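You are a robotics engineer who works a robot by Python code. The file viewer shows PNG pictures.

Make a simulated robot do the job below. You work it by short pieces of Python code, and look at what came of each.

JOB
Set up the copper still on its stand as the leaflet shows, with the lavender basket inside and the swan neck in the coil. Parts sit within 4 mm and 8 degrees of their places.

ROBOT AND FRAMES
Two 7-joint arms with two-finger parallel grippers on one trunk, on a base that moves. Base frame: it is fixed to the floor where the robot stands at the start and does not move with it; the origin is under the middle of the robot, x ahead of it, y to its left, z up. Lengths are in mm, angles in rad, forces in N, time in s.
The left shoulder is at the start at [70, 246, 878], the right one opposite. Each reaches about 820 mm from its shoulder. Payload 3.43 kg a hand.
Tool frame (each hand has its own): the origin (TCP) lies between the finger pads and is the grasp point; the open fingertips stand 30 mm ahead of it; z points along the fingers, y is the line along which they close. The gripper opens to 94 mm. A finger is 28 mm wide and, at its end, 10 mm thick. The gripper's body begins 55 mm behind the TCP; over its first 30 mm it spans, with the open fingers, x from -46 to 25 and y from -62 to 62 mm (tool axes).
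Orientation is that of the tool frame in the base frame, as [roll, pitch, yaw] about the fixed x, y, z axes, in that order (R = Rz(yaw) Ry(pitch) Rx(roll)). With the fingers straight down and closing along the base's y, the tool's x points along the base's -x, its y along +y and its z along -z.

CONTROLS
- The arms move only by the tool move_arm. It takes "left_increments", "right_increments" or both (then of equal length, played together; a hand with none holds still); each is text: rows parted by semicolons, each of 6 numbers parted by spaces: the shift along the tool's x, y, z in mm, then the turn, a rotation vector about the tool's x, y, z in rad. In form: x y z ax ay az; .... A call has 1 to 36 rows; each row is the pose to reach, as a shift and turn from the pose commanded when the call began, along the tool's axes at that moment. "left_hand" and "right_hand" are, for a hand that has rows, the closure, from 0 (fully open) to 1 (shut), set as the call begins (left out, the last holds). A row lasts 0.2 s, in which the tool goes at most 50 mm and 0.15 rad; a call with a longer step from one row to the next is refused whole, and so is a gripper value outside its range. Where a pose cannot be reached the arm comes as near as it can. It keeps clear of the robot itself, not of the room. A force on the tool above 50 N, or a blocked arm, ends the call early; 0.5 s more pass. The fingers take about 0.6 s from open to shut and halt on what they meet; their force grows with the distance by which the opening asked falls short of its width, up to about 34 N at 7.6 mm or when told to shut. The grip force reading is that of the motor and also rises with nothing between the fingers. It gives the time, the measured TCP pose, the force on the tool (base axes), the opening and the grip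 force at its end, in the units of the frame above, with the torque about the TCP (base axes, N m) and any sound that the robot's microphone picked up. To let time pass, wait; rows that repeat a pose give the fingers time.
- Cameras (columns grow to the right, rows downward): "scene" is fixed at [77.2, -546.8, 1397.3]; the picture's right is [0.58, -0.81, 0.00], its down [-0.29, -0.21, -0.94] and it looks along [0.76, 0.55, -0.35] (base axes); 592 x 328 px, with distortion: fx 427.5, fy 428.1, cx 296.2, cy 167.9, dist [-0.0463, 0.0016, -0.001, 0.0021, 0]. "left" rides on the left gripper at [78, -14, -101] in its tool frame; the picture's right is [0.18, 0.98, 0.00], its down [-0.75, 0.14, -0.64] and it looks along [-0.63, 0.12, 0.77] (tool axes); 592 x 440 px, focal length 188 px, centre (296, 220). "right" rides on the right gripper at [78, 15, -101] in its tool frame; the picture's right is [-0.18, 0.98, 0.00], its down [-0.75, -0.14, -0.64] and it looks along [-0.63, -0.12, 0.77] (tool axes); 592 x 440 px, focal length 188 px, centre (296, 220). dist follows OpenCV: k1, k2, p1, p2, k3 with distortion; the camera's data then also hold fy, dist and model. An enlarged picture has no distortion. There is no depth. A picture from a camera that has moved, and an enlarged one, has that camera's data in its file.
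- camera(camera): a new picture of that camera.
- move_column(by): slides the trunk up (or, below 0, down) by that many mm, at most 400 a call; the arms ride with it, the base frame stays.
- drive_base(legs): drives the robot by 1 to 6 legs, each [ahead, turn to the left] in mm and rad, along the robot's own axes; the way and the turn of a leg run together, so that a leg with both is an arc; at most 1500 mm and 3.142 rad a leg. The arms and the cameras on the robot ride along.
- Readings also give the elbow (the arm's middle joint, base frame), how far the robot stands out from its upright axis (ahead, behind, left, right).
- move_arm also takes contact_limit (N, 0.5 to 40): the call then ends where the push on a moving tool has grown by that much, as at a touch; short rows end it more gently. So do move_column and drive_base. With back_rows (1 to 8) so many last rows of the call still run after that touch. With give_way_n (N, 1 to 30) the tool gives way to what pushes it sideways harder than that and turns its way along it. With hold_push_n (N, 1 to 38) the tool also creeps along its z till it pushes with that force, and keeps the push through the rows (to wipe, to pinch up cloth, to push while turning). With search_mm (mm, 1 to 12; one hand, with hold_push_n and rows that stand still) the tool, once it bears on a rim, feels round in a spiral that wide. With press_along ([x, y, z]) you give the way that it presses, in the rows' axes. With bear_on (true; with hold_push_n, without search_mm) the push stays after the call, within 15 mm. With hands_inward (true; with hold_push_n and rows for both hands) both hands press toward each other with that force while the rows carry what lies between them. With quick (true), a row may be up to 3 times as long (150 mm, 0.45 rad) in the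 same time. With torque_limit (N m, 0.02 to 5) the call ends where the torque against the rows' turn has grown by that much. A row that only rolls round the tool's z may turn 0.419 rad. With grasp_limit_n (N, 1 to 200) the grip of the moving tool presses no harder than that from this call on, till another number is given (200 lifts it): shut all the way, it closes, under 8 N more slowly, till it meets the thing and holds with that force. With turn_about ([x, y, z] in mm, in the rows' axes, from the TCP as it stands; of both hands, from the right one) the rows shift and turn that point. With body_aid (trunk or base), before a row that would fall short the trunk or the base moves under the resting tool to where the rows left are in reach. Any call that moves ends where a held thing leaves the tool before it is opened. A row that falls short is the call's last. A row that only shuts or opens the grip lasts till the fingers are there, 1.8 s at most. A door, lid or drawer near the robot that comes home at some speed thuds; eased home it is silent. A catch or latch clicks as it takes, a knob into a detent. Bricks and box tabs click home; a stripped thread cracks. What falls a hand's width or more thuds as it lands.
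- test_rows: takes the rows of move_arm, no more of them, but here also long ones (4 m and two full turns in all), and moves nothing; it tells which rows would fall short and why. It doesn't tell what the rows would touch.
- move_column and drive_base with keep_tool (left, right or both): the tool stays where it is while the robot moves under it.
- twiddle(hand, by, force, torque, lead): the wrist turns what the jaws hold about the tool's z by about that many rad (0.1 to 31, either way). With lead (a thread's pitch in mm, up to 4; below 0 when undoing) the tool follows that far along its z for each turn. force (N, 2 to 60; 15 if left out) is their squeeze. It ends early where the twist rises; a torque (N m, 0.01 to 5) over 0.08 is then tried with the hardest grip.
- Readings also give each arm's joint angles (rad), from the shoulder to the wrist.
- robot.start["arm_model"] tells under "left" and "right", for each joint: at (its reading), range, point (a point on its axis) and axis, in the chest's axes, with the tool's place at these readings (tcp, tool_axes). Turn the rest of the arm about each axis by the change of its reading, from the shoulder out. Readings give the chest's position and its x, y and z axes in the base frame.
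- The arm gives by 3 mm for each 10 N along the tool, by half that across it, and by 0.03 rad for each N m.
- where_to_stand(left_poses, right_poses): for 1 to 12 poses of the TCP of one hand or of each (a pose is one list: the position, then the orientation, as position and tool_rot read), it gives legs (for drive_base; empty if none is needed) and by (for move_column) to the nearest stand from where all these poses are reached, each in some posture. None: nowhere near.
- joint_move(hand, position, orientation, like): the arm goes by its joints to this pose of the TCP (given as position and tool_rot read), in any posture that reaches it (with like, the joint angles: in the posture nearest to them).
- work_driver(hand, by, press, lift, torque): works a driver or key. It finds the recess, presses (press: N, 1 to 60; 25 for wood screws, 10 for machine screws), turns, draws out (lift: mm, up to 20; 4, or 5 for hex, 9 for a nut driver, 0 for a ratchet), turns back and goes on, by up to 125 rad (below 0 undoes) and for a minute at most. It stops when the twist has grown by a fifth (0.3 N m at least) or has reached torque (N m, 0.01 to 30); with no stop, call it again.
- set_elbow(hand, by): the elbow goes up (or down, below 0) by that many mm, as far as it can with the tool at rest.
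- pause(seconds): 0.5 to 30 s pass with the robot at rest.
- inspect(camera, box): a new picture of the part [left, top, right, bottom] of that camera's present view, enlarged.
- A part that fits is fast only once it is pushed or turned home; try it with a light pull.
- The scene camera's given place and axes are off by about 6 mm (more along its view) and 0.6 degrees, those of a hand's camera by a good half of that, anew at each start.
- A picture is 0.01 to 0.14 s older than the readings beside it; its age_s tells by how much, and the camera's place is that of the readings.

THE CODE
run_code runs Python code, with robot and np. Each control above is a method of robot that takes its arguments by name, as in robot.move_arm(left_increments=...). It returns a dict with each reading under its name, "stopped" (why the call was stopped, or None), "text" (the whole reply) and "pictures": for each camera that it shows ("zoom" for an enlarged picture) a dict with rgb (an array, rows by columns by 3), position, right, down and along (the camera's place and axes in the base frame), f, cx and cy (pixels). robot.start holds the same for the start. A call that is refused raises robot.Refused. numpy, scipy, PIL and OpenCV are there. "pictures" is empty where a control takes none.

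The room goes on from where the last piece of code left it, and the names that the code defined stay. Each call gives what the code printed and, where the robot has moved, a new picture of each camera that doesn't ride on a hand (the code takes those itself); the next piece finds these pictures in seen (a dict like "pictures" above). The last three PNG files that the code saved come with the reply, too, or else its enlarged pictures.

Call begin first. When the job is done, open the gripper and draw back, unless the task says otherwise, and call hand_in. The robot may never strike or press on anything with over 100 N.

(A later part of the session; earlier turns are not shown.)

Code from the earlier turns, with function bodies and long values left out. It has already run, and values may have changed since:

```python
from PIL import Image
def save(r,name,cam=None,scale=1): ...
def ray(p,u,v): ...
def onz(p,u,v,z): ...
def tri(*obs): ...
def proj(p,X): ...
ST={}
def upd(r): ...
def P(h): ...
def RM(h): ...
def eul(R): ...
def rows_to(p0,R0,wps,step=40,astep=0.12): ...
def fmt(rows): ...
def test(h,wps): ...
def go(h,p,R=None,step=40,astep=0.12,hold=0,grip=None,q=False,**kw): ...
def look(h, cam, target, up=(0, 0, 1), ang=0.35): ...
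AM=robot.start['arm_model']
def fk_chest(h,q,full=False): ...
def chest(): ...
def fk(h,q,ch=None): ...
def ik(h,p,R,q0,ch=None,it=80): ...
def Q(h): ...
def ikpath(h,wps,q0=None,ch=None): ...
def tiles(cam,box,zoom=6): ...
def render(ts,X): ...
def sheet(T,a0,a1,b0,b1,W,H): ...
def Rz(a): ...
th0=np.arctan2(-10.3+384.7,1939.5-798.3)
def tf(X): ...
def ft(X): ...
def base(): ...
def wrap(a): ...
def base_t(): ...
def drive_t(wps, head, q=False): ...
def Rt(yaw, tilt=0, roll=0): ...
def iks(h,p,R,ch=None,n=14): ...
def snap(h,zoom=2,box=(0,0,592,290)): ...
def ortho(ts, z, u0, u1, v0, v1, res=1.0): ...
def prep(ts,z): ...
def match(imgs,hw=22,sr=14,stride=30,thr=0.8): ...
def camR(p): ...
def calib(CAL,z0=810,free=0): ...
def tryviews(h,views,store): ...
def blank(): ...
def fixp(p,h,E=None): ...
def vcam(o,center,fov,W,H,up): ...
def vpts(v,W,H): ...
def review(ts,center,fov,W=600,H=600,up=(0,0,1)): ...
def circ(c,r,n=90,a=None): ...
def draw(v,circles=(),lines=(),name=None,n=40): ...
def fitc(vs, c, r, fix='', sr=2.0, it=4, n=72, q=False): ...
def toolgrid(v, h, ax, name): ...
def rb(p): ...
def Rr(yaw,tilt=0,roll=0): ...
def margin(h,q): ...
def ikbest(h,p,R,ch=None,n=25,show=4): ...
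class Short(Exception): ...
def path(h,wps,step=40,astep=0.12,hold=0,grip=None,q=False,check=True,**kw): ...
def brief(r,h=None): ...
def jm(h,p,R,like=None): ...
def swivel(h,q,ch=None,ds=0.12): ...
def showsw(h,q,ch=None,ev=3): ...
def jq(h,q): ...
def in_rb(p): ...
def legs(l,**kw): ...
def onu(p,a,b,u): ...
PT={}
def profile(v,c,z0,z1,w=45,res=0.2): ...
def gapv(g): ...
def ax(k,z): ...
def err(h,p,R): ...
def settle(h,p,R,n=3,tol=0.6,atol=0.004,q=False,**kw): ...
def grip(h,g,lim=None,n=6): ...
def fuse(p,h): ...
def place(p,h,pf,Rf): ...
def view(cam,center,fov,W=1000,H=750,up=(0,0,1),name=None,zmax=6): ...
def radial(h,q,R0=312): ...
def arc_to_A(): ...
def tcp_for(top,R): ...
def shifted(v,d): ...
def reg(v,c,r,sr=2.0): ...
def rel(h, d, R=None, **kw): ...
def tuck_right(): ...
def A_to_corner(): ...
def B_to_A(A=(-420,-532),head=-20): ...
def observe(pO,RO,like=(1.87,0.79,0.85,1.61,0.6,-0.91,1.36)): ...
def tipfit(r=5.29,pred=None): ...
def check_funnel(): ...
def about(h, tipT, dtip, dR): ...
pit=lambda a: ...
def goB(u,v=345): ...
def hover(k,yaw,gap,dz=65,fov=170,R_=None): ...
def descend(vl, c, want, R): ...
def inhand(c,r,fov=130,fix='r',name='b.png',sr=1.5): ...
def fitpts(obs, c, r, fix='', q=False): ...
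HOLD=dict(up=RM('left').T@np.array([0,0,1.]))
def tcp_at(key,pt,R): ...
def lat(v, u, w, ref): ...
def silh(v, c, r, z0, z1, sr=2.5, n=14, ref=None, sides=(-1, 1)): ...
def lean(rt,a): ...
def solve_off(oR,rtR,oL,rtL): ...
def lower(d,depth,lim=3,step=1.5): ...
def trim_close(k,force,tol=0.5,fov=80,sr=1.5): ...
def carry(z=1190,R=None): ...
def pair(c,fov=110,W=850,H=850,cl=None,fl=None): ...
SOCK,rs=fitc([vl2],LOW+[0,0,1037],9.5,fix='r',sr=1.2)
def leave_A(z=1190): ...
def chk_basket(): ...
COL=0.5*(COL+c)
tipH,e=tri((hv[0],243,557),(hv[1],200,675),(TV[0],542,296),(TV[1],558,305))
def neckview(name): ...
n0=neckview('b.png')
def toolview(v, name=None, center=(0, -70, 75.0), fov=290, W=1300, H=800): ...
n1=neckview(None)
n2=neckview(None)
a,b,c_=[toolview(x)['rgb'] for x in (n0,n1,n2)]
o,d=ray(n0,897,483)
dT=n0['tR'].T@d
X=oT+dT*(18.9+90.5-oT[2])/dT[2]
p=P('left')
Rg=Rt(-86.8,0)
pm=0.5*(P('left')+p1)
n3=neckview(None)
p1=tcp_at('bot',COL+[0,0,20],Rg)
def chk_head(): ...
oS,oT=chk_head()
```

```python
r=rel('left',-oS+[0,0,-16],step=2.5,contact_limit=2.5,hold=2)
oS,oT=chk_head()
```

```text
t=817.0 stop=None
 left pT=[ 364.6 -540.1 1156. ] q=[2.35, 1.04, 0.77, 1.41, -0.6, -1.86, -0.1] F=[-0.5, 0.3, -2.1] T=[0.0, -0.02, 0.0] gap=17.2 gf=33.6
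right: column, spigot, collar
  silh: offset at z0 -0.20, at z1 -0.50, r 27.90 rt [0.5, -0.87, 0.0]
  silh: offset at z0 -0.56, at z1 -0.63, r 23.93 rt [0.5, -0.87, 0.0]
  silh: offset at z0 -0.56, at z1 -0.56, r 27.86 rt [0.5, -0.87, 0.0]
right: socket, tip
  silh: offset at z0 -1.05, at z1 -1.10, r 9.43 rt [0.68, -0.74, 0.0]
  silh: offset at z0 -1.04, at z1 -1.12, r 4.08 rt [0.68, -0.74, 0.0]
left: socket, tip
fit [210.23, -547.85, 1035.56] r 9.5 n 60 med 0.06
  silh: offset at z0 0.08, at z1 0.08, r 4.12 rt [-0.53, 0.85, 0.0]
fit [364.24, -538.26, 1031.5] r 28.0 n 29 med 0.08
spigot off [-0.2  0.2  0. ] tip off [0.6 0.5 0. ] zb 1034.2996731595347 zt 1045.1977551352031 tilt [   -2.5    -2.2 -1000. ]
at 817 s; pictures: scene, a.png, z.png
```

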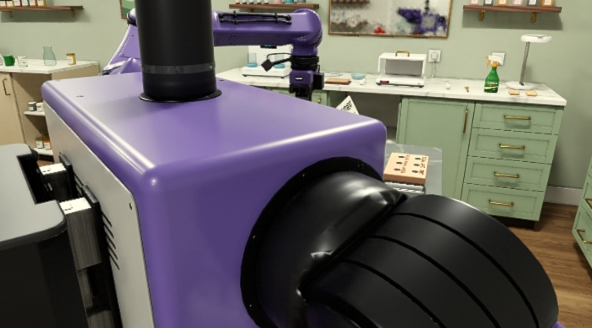

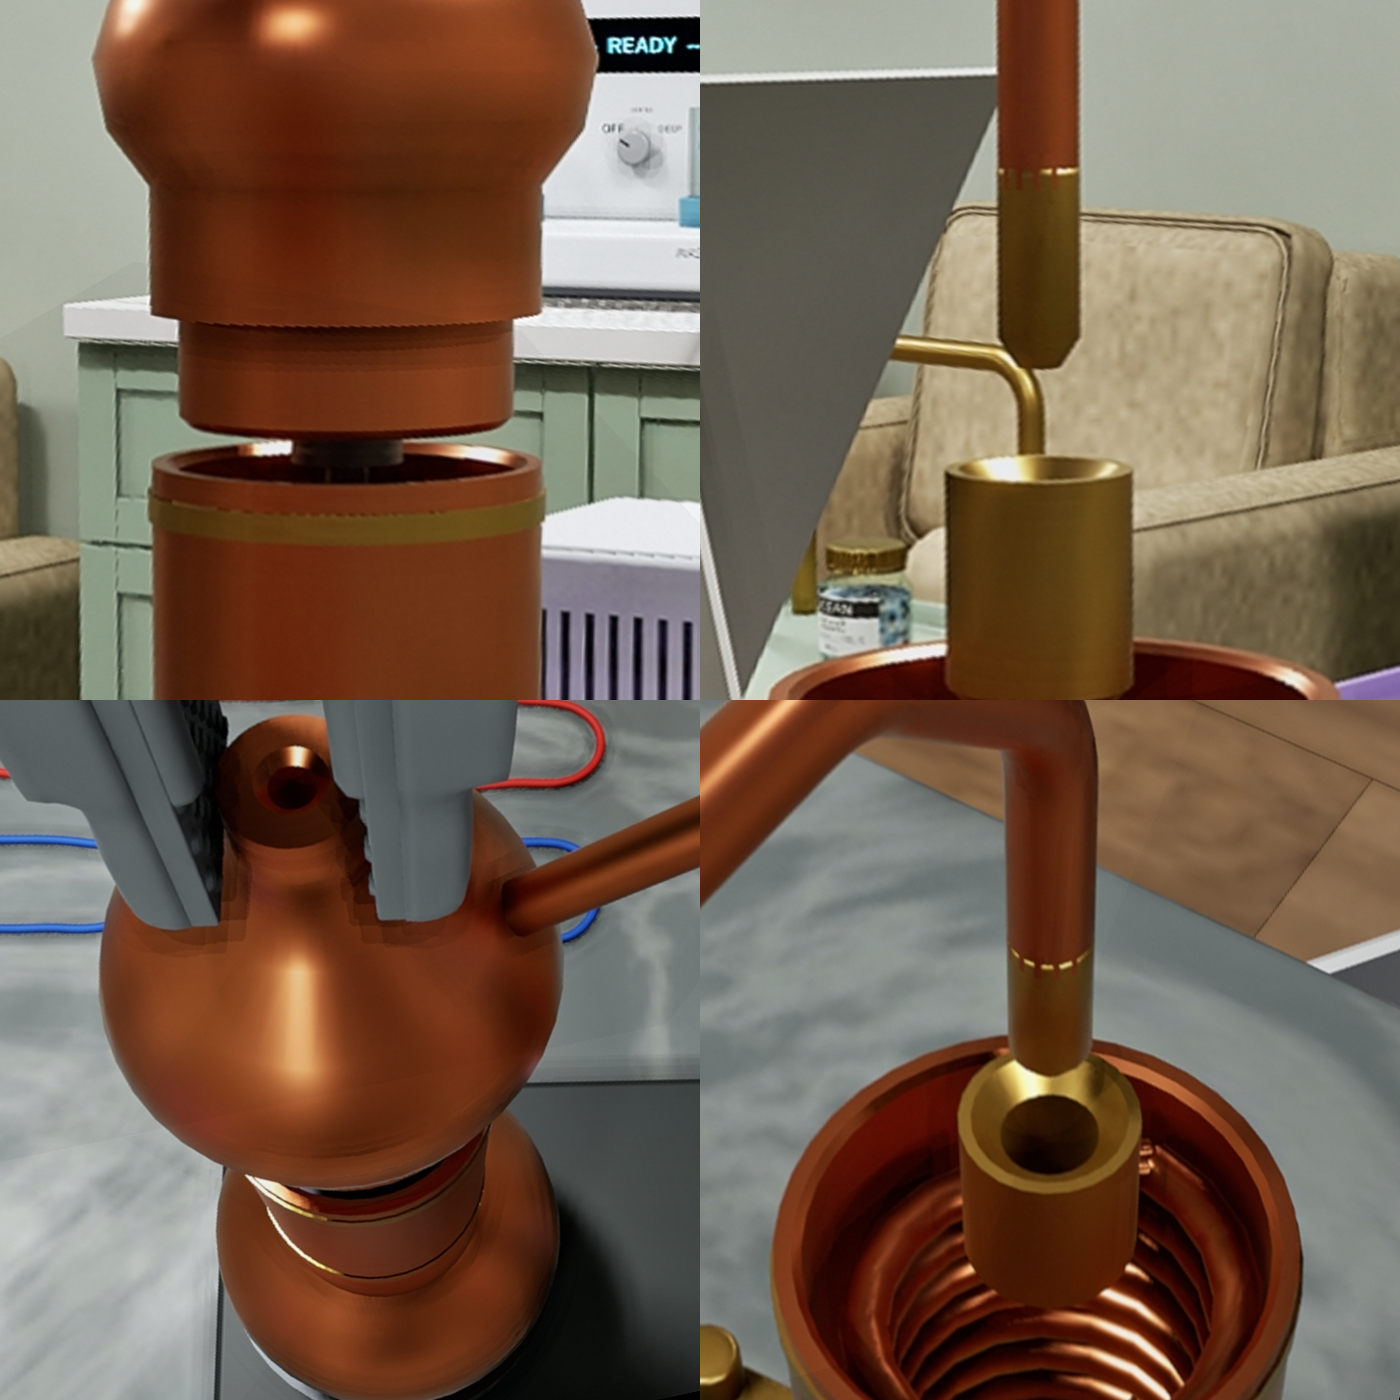

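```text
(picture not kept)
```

```python
lower(np.zeros(3),24,lim=3.5,step=1.2)
va=view('right',COL+[0,0,15],100,W=700,H=700);vb=view('right',SOCK+[0,0,5],70,W=700,H=700)
Image.fromarray(np.hstack([va['rgb'],vb['rgb']])).save('a.png');blank()
```

```text
t=822.0 stop=stopped in row 21 (left hand): the force on the tool changed by as much as was asked; the commanded pose now lies on the row's line, as far along as the tool got
 left pT=[ 365.4 -539.8 1137. ] q=[2.32, 1.05, 0.75, 1.43, -0.64, -1.8, -0.13] F=[0.6, 0.4, -1.3] T=[0.02, -0.04, 0.01] gap=17.2 gf=33.8
  # stopped in row 21 (left hand): the force on the tool changed by as much as was asked; the commanded pose now lies on the row's line, as far along as the tool got
moved [  0.9   0.2 -18.9]
t=822.8 stop=None
 left pT=[ 365.5 -539.8 1137.1] q=[2.32, 1.05, 0.75, 1.43, -0.65, -1.8, -0.13] F=[0.3, 0.7, -2.0] T=[0.0, -0.04, -0.02] gap=17.2 gf=34.2
at 823 s; pictures: scene, a.png, z.png
```

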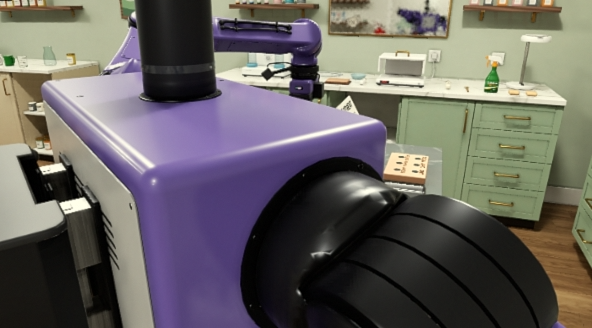

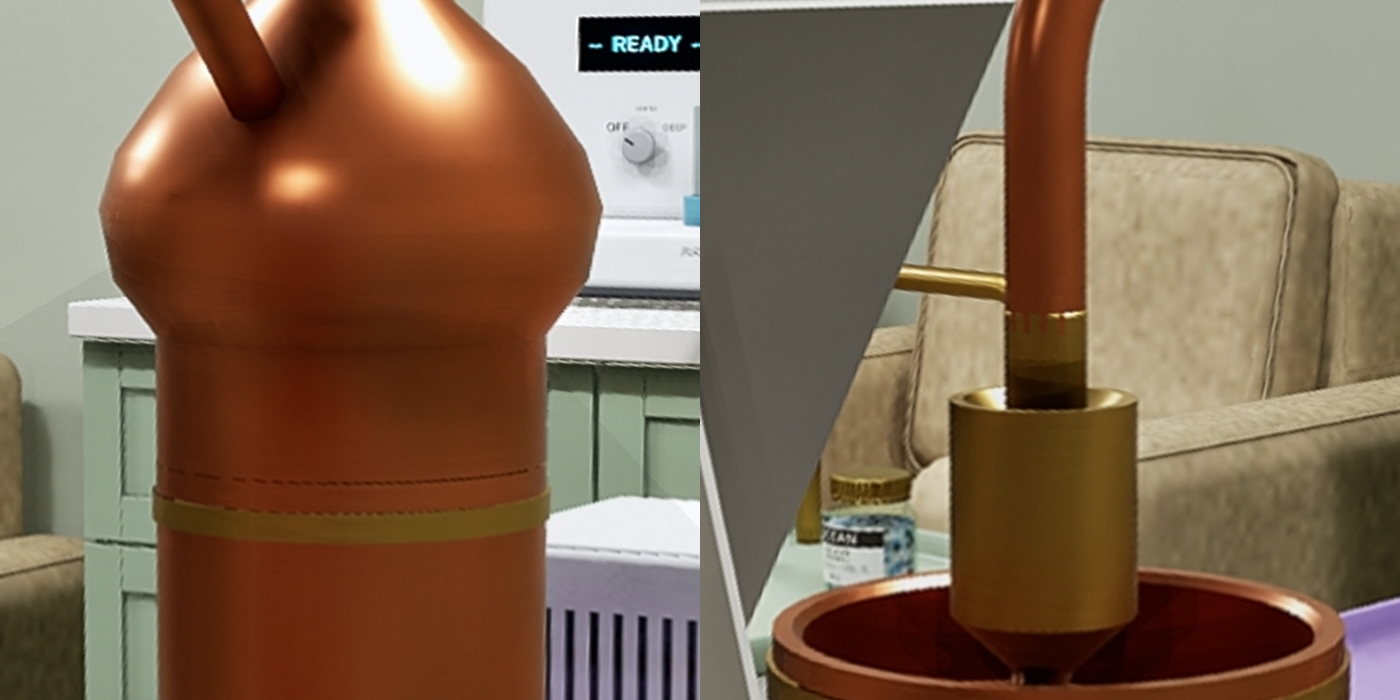

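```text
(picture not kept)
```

```python
grip('left',gapv(34),n=5)
rel('left',[0,0,55],step=6,contact_limit=3,hold=1)
HT=COL+[0,0,86.8]
vl=view('left',HT,70,up=-RM('left')[:,0],W=700,H=700)
go('right',ft([60,-740,1070]),Rt(40,95,180),hold=1,q=True)
v=view('right',ft([290,-545,1040]),300,W=900,H=700)
HT,rr_=fitc([vl,view('right',HT,70,W=600,H=600)],HT,9,sr=1.5);fitc([vl],HT,4.4,fix='xyz',sr=0.6)
Image.fromarray(np.hstack([draw(vl,[(HT,9)]),v['rgb']])).save('a.png');blank()
```

```text
t=824.1 stop=None
 left pT=[ 365.  -539.5 1137.1] q=[2.32, 1.05, 0.75, 1.43, -0.65, -1.8, -0.13] F=[0.3, 0.2, 0.0] T=[-0.04, 0.03, -0.04] gap=34.1 gf=0.1
t=826.8 stop=None
 left pT=[ 362.9 -539.4 1188.8] q=[2.41, 1.0, 0.74, 1.37, -0.52, -1.93, -0.09] F=[-0.1, 0.4, -0.4] T=[0.03, 0.01, 0.01] gap=34.1 gf=0.1
fit [364.12, -538.95, 1116.75] r 8.97 n 137 med 0.05
fit [364.12, -538.95, 1116.75] r 4.42 n 71 med 0.04
at 828 s; pictures: scene, a.png, z.png
```

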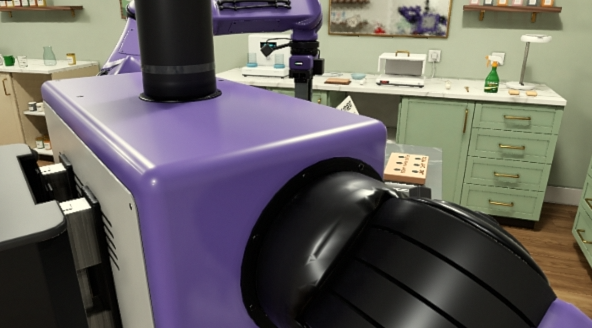

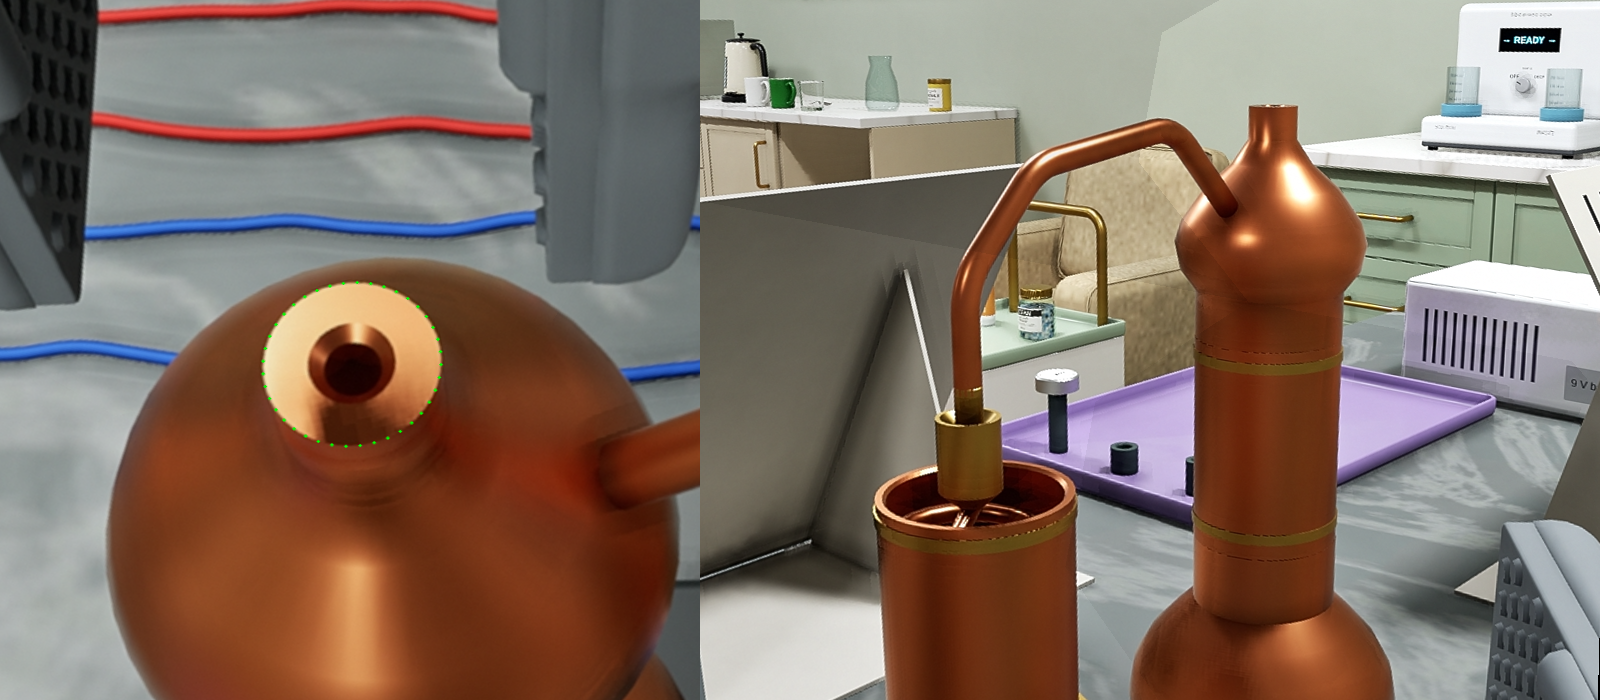

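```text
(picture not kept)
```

```python
import inspect as _i
print(base_t(), tf(P('left')), tf(P('right')))
print(PT['therm'], HT, tf(HT))
```

```text
[-329.4 -596.4   -0.6] [ 363.1 -539.5 1188.8] [  60.2 -739.  1071.6]
(array([1068.7,  542.3,  870. ]), np.float64(16.9523567294754)) [ 905.    19.4 1116.8] [ 364.1 -539.  1116.8]
at 828 s; pictures: none, as the robot has not moved
```

```python
go('right',ft([70,-800,1050]),Rt(66,75,180),q=True)
leave_A(1200)
goB(440)
print(base_t(), tf(P('left')), chest()[0])
```

```text
t=834.8 stop=None
 right pT=[-154.6 -860.2 1023.2] q=[2.79, -0.18, 0.56, 2.35, -0.05, -0.7, 1.54] F=[-0.2, -0.4, -0.3] T=[0.01, 0.02, 0.0] gap=94.0 gf=0.1
radial (564, 590, 559) (486, 270, 488) chest 1249.0 left z 1190.8 elbow [ 185.3  404.5 1463. ]
legs [[0.0, -1.0], [-396.72, 0.0], [0.0, 0.04]] -> base_t [-312.688, -200.518, -1.585] stop None
base_t [-211.9  218.2] -134.8 rad 304.0 stop None []
base_t [  5.5 311.7] 179.5 rad 312.0 stop None []
legs [[0.0, 0.08], [-435.73, 0.0], [0.0, 1.49]] -> base_t [439.845, 347.188, -1.569] stop None
[439.8 347.2  -1.6] [ 608.9  -63.7 1190.8] [ 701.   885.7 1249.9]
at 855 s; pictures: scene
```

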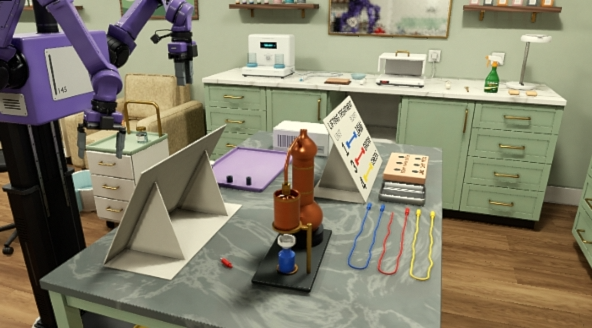

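```python
vs=view('scene',PT['therm'][0]+[0,0,-25],260,W=850,H=850)
yawp=-41.3
Rg=Rt(yawp,0)
go('left',ax('therm',1050),Rg,step=35,hold=2,grip=gapv(60))
vl=view('left',PT['therm'][0]+[0,0,-25],220,up=-Rg[:,0],W=850,H=850)
Image.fromarray(np.hstack([vs['rgb'],vl['rgb']])).save('a.png');blank()
```

```text
t=857.1 stop=None
 left pT=[ 683.1  -94.5 1050.2] q=[2.59, 0.56, 0.3, 2.06, -0.63, -0.99, 1.8] F=[0.0, -0.2, 0.2] T=[-0.03, -0.01, 0.03] gap=60.6 gf=0.0
at 857 s; pictures: scene, a.png, z.png
```

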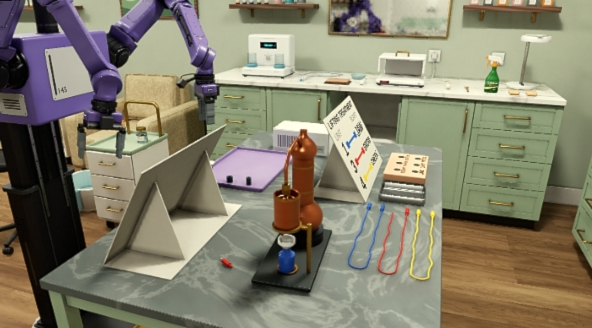

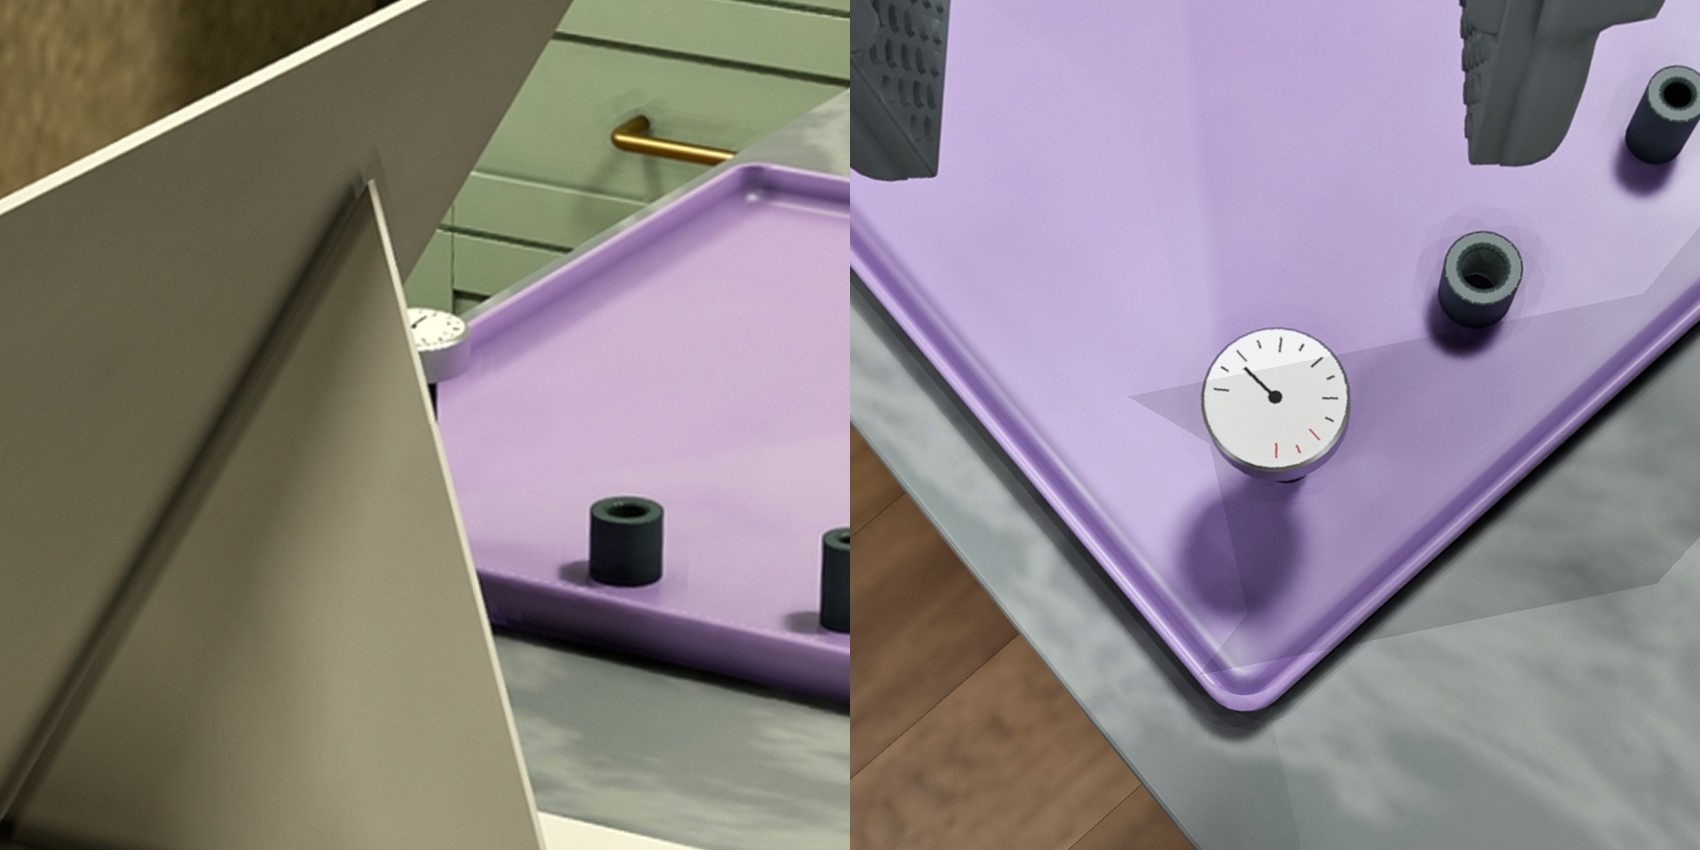

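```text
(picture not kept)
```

```python
Rg,c,vl=hover('therm',yawp,60,dz=65,fov=110)
print(tf(c))
```

```text
t=858.8 stop=None
 left pT=[682.8 -93.2 934.8] q=[2.28, 0.46, 0.27, 1.99, -0.91, -0.67, 1.84] F=[-0.4, -0.5, -0.3] T=[0.06, 0.02, 0.01] gap=60.6 gf=0.0
fit [681.88, -94.72, 870.04] r 16.95 n 72 med 0.1
fit [681.46, -94.45, 871.13] r 16.95 n 72 med 0.04
in tool [-0.  -2.  65.2]
[681.9 -94.7 870. ]
at 859 s; pictures: scene, a.png, z.png
```

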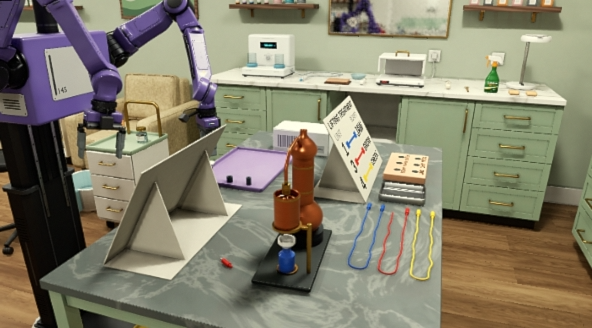

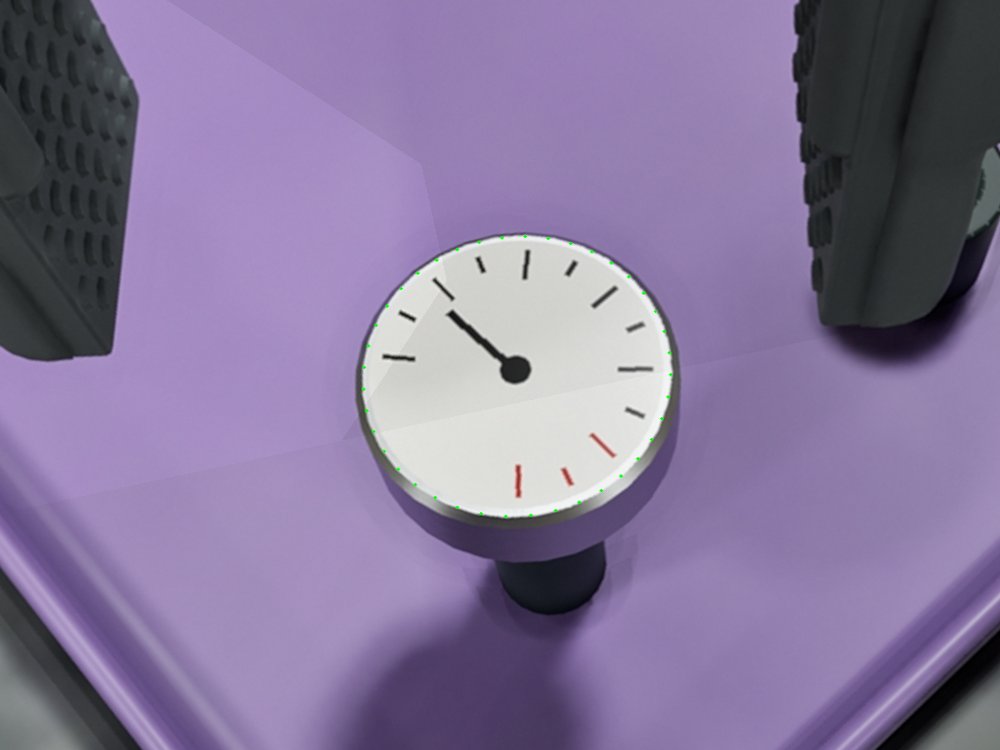

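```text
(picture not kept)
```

```python
print(AM['left']['range'])
ch=chest();print(ch)
# chest pose at A2 (base_t -329,-596, heading -35)
bt=base_t()
def chest_at(u,v,hd,z):
    dR=Rz(np.radians(hd)-bt[2]);b0=ft([bt[0],bt[1],0]);b1=ft([u,v,0])
    c=b1+dR@(ch[0]-b0);c[2]=z
    return c,dR@ch[1]
chA=chest_at(-329,-596,-35,1250)
for y in [-41,-30,-20,-10,0]:
    q,e=ik('left',ax('therm',883),Rt(y,0),Q('left'))
    print(y,'pick',q.round(2),round(e,3))
    for z in [1140,1205]:
        q,e=ik('left',ft([364,-539,z]),Rt(y+3.3,0),[2.4,0.5,0.3,1.5,-0.6,-0.9,1.8],ch=chA)
        print('    place',z,q.round(2),round(e,3))
```

```text
[[-1.15192, 2.96706], [-0.40143, 2.56563], [-2.56563, 2.56563], [0.03491, 2.51327], [-2.86234, 2.86234], [-2.86234, 2.86234], [-3.00197, 3.00197]]
(array([ 702.8,  886.6, 1249.4]), array([[ 0.3,  1. ,  0. ],
       [-1. ,  0.3,  0. ],
       [ 0. ,  0. ,  1. ]]))
-41 pick [ 2.1  0.4  0.3  1.9 -1.  -0.6  1.9] 0.0
    place 1140 [ 2.5  0.9  0.5  1.4 -0.5 -1.6  0.6] 0.0
    place 1205 [ 2.5  0.9  0.5  1.4 -0.4 -1.8  0.7] 0.0
-30 pick [ 2.1  0.4  0.2  1.9 -0.9 -0.5  2. ] 0.0
    place 1140 [ 2.5  0.9  0.4  1.4 -0.5 -1.6  0.8] 0.0
    place 1205 [ 2.6  0.9  0.5  1.4 -0.4 -1.8  0.8] 0.0
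-20 pick [ 2.1  0.3  0.2  1.9 -0.9 -0.5  2.2] 0.0
    place 1140 [ 2.5  0.9  0.4  1.4 -0.5 -1.6  0.9] 0.0
    place 1205 [ 2.6  0.8  0.4  1.4 -0.4 -1.8  1. ] 0.0
-10 pick [ 2.1  0.3  0.2  1.9 -0.8 -0.5  2.3] 0.0
    place 1140 [ 2.5  0.9  0.3  1.4 -0.5 -1.6  1.1] 0.0
    place 1205 [ 2.6  0.8  0.4  1.4 -0.3 -1.8  1.1] 0.0
0 pick [ 2.1  0.3  0.2  1.9 -0.8 -0.4  2.4] 0.0
    place 1140 [ 2.5  0.8  0.3  1.4 -0.4 -1.6  1.2] 0.0
    place 1205 [ 2.6  0.8  0.3  1.4 -0.3 -1.7  1.3] 0.0
at 859 s; pictures: none, as the robot has not moved
```

```python
PT['therm']=(c,PT['therm'][1])
yawp=0
Rg,c,vl=hover('therm',yawp,56,dz=55,fov=110)
descend(vl,c,[0,0,13],Rg)
t,vl2=inhand(c,16.95,fov=100)
```

```text
t=860.8 stop=None
 left pT=[683.2 -95.6 924.7] q=[2.28, 0.29, 0.18, 1.97, -0.69, -0.52, 2.37] F=[0.5, -0.3, 0.1] T=[0.03, -0.02, 0.01] gap=56.4 gf=0.1
fit [683.32, -95.0, 870.04] r 16.95 n 65 med 0.15
fit [683.34, -94.99, 870.1] r 16.95 n 64 med 0.1
in tool [-0.4 -0.7 55.2]
t=863.4 stop=None
 left pT=[684.7 -94.8 882.6] q=[2.14, 0.26, 0.17, 1.9, -0.75, -0.44, 2.39] F=[-0.8, -0.4, 0.3] T=[0.0, 0.01, -0.02] gap=56.4 gf=0.0
fit [684.07, -94.49, 870.85] r 16.95 n 62 med 0.12
in tool [-0.08, 0.0, 12.24]
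at 863 s; pictures: scene, a.png, z.png, b.png
```

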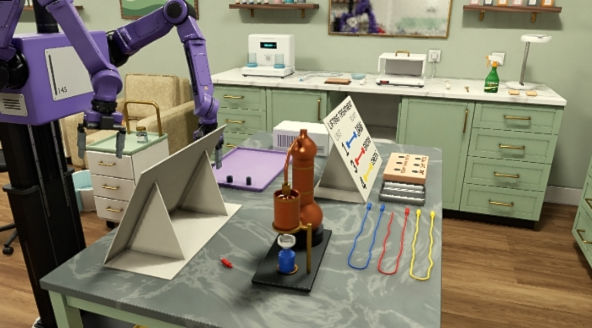

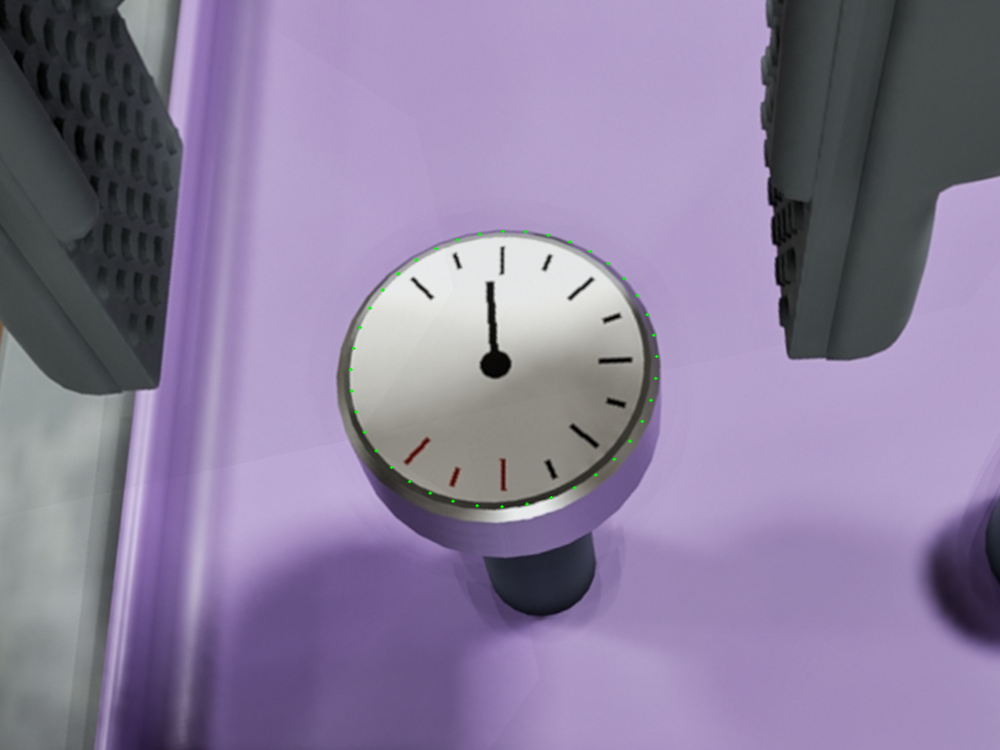

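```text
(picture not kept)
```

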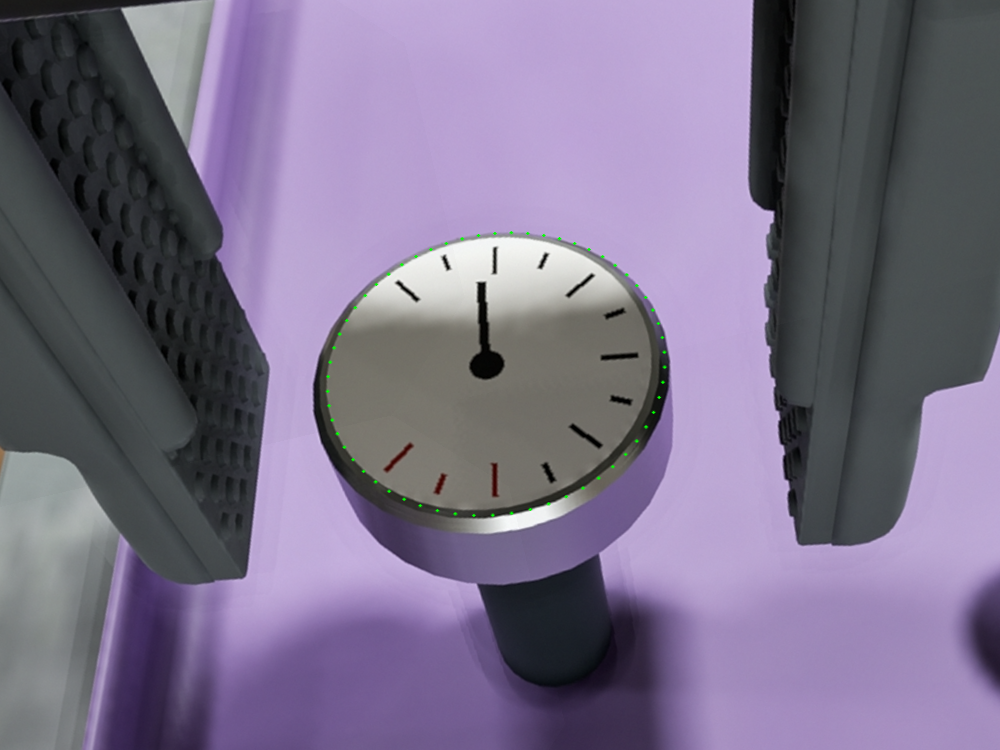

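```python
grip('left',1.0,16,n=8)
p0=P('left')
r=path('left',[(p0+[0,0,12],Rg)],step=3,contact_limit=6)
print(r['stopped'])
if not r['stopped']:
    r=path('left',[(p0+[0,0,75],Rg)],step=8,contact_limit=6,hold=2)
cc=P('left')+RM('left')@np.array([0,0,12.5])
t,vl2=inhand(cc,16.95,fov=120)
```

```text
t=866.4 stop=None
 left pT=[685.  -94.7 882.5] q=[2.14, 0.26, 0.17, 1.9, -0.75, -0.43, 2.38] F=[-0.6, 0.1, -0.2] T=[0.05, -0.02, 0.02] gap=34.6 gf=16.7
t=867.7 stop=None
 left pT=[682.6 -94.9 894. ] q=[2.18, 0.26, 0.16, 1.93, -0.74, -0.44, 2.38] F=[-0.1, 0.7, -0.9] T=[0.01, 0.01, -0.01] gap=34.6 gf=17.1
None
t=870.8 stop=None
 left pT=[684.7 -94.4 957.4] q=[2.37, 0.34, 0.19, 2.01, -0.66, -0.62, 2.37] F=[0.6, -0.9, -0.6] T=[-0.01, -0.02, -0.03] gap=34.6 gf=16.4
fit [687.37, -93.81, 942.05] r 16.95 n 67 med 0.04
in tool [-2.45, 0.61, 15.54]
at 871 s; pictures: scene, b.png
```

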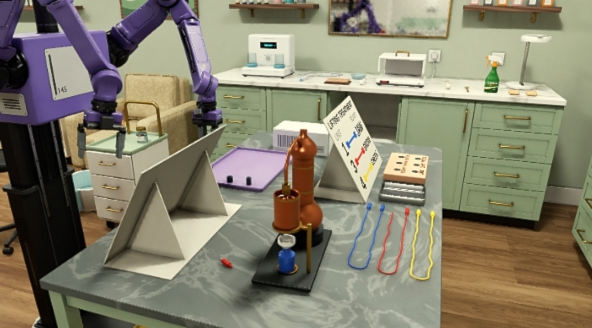

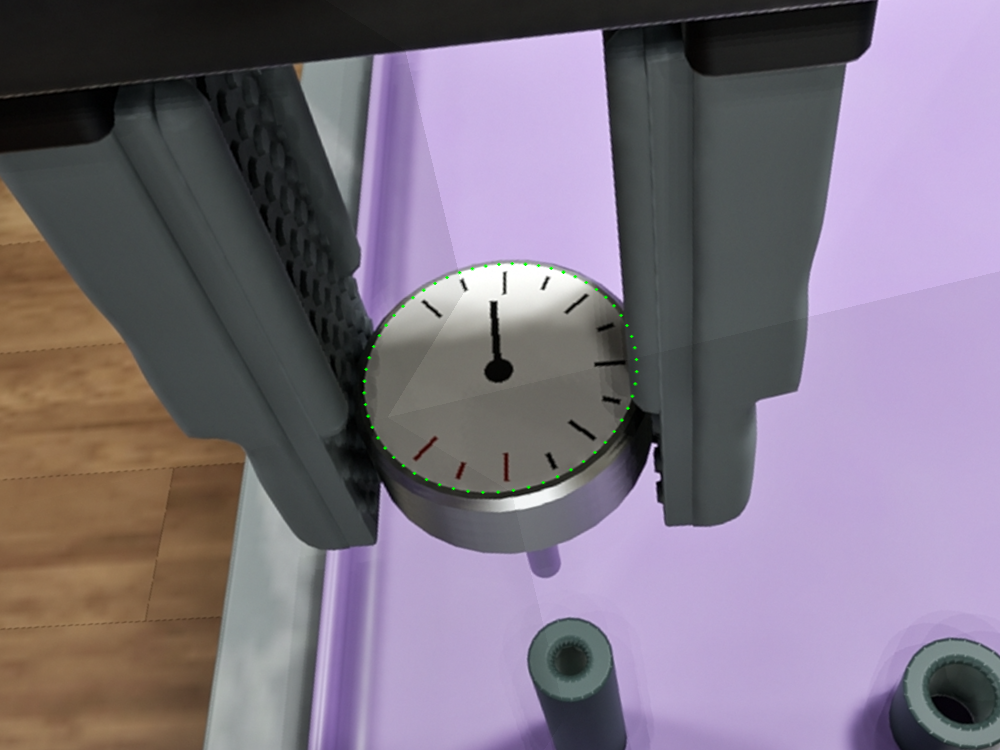

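```python
carry(1200)
print(ST['left_opening'] if 'left_opening' in ST else [k for k in ST if k.startswith('left')])
B_to_A((-328,-595),-35)
print(base_t(),tf(P('left')))
vl=view('left',P('left')+[0,0,-15],140,up=-RM('left')[:,0],name='a.png');blank()
```

```text
['left_position', 'left_tool_rot', 'left_ft_force', 'left_wrist_torque', 'left_finger_gap', 'left_grasp_force', 'left_joint angles', 'left_elbow', "left joints allow a turn about the tool's z of", 'left_mean force', 'left hand out of reach, approached as far as the arm can']
radial (563, 589, 558) (485, 274, 486) chest 1250.9 left z 1200.4 elbow [ 181.6  414.6 1456.4]
legs [[0.0, -1.5], [441.02, 0.0], [0.0, -0.07]] -> base_t [-0.448, 321.352, 3.129] stop None
base_t [-225.9  232.3] -134.6 rad 324.0 stop None []
base_t [-313.1 -188.9] -89.7 rad 366.0 stop None []
legs [[0.0, -0.04], [406.36, 0.0], [0.0, 1.0]] -> base_t [-330.502, -598.706, -0.619] stop None
[-330.5 -598.7   -0.6] [ 107.  -695.7 1201.2]
at 895 s; pictures: scene, a.png, z.png
```

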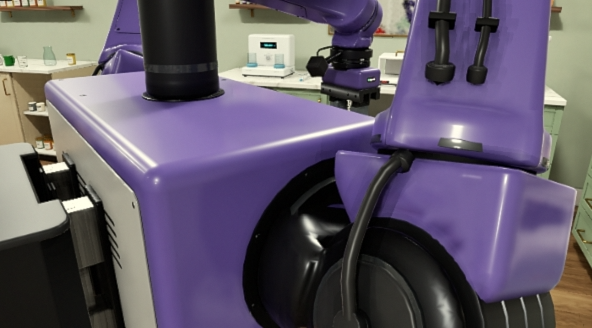

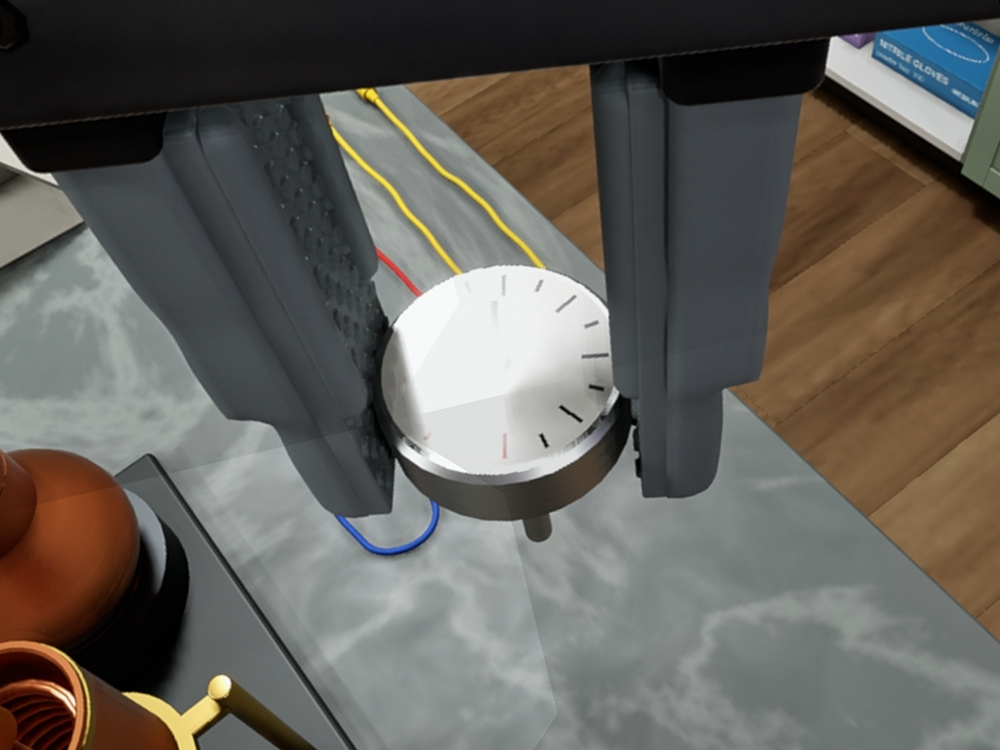

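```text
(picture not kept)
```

```python
RP=Rt(3.3,0)
p=P('left')
path('left',[(np.array([p[0],p[1],1228]),None),(np.array([HT[0],HT[1],1228]),RP)],step=25,hold=2)
observe(ft([150,-800,1060]),Rt(50,92,180))
v,vl=pair(HT+[0,0,45],150,cl=HT+[0,0,20],fl=130);blank()
print(tf(v['position']))
```

```text
t=899.2 stop=None
 left pT=[ 364.4 -539.5 1228.5] q=[2.61, 0.85, 0.45, 1.32, -0.34, -1.87, 1.37] F=[-0.6, 0.1, -0.3] T=[-0.02, -0.02, -0.02] gap=34.6 gf=16.5
t=901.6 stop=None
 right pT=[  71.2 -800.1 1049.6] q=[1.73, 0.5, 0.95, 1.71, 0.6, -0.74, 1.17] F=[0.5, -0.3, -0.4] T=[0.02, 0.0, 0.02] gap=94.0 gf=0.0
t=903.1 stop=None
 right pT=[ 148.  -801.5 1060.7] q=[1.35, 0.46, 1.29, 1.54, 0.8, -0.61, 0.82] F=[-1.0, 0.1, -0.3] T=[0.01, 0.02, 0.01] gap=94.0 gf=0.1
[  87.6 -888.4 1138. ]
at 903 s; pictures: scene, a.png, z.png
```

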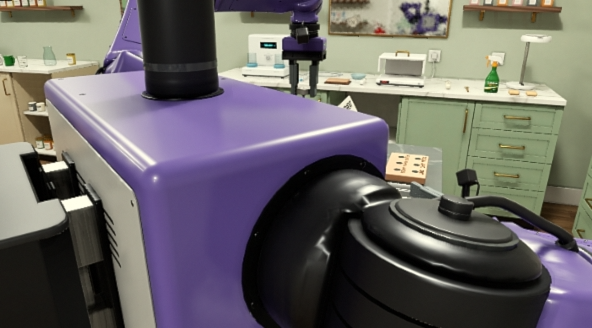

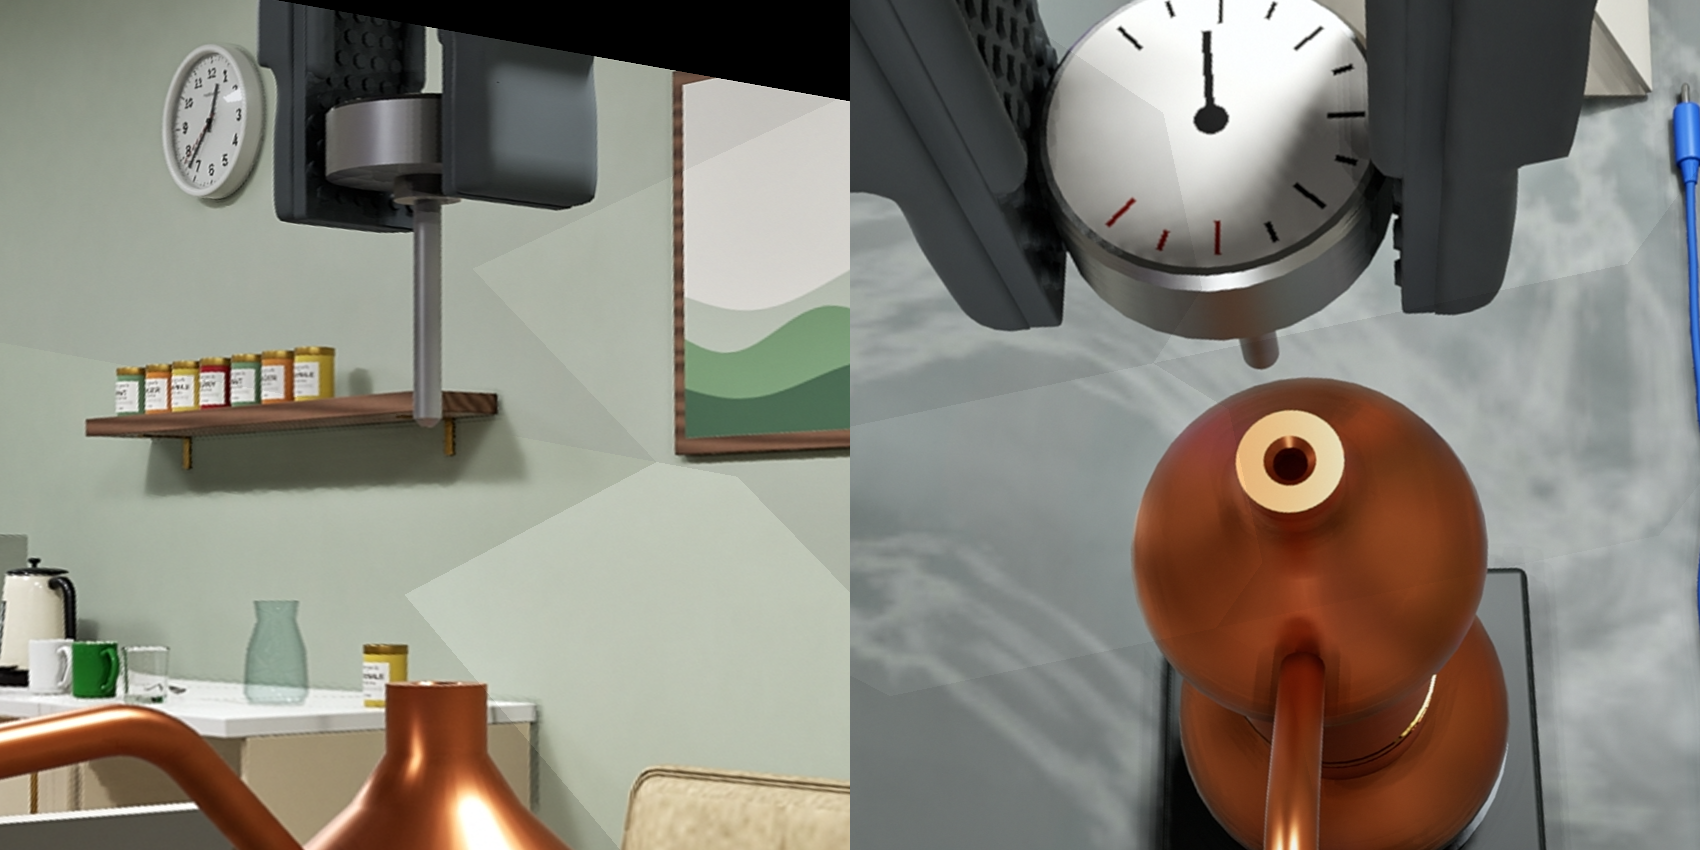

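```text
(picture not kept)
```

```python
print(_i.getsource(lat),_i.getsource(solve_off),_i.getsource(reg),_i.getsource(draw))
go('right',ft([200,-745,1050]),Rt(50,92,180),step=25,hold=1)
go('left',np.array([HT[0],HT[1],1189]),RP,step=8,hold=2,contact_limit=3)
v,vl=pair(HT+[0,0,22],90,cl=HT+[0,0,8],fl=60);blank()
print(tf(v['position']))
```

```text
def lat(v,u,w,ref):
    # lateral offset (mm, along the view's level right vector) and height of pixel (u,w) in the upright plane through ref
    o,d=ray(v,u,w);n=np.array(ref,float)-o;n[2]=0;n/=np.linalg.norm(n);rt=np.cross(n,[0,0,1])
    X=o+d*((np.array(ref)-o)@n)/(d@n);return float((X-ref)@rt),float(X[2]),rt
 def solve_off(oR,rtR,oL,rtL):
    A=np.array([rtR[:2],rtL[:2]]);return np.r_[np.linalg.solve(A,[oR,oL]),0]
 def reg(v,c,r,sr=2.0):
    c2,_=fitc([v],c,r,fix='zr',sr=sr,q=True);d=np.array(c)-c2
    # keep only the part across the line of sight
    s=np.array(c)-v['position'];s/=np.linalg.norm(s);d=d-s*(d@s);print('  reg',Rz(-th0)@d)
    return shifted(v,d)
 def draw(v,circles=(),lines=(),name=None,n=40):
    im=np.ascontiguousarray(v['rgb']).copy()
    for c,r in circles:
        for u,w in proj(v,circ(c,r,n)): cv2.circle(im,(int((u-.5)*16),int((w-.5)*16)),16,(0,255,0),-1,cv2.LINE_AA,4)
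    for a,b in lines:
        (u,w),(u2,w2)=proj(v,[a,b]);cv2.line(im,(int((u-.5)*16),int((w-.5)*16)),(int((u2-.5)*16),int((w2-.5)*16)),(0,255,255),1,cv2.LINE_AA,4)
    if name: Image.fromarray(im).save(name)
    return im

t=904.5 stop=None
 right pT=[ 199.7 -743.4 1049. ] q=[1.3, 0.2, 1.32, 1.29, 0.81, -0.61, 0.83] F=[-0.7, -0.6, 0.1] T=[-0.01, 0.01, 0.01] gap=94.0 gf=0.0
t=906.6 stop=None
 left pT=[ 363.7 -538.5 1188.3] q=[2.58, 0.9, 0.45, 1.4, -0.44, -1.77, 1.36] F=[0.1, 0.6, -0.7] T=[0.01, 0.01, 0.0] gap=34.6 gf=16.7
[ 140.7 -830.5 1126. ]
at 907 s; pictures: scene, a.png, z.png
```

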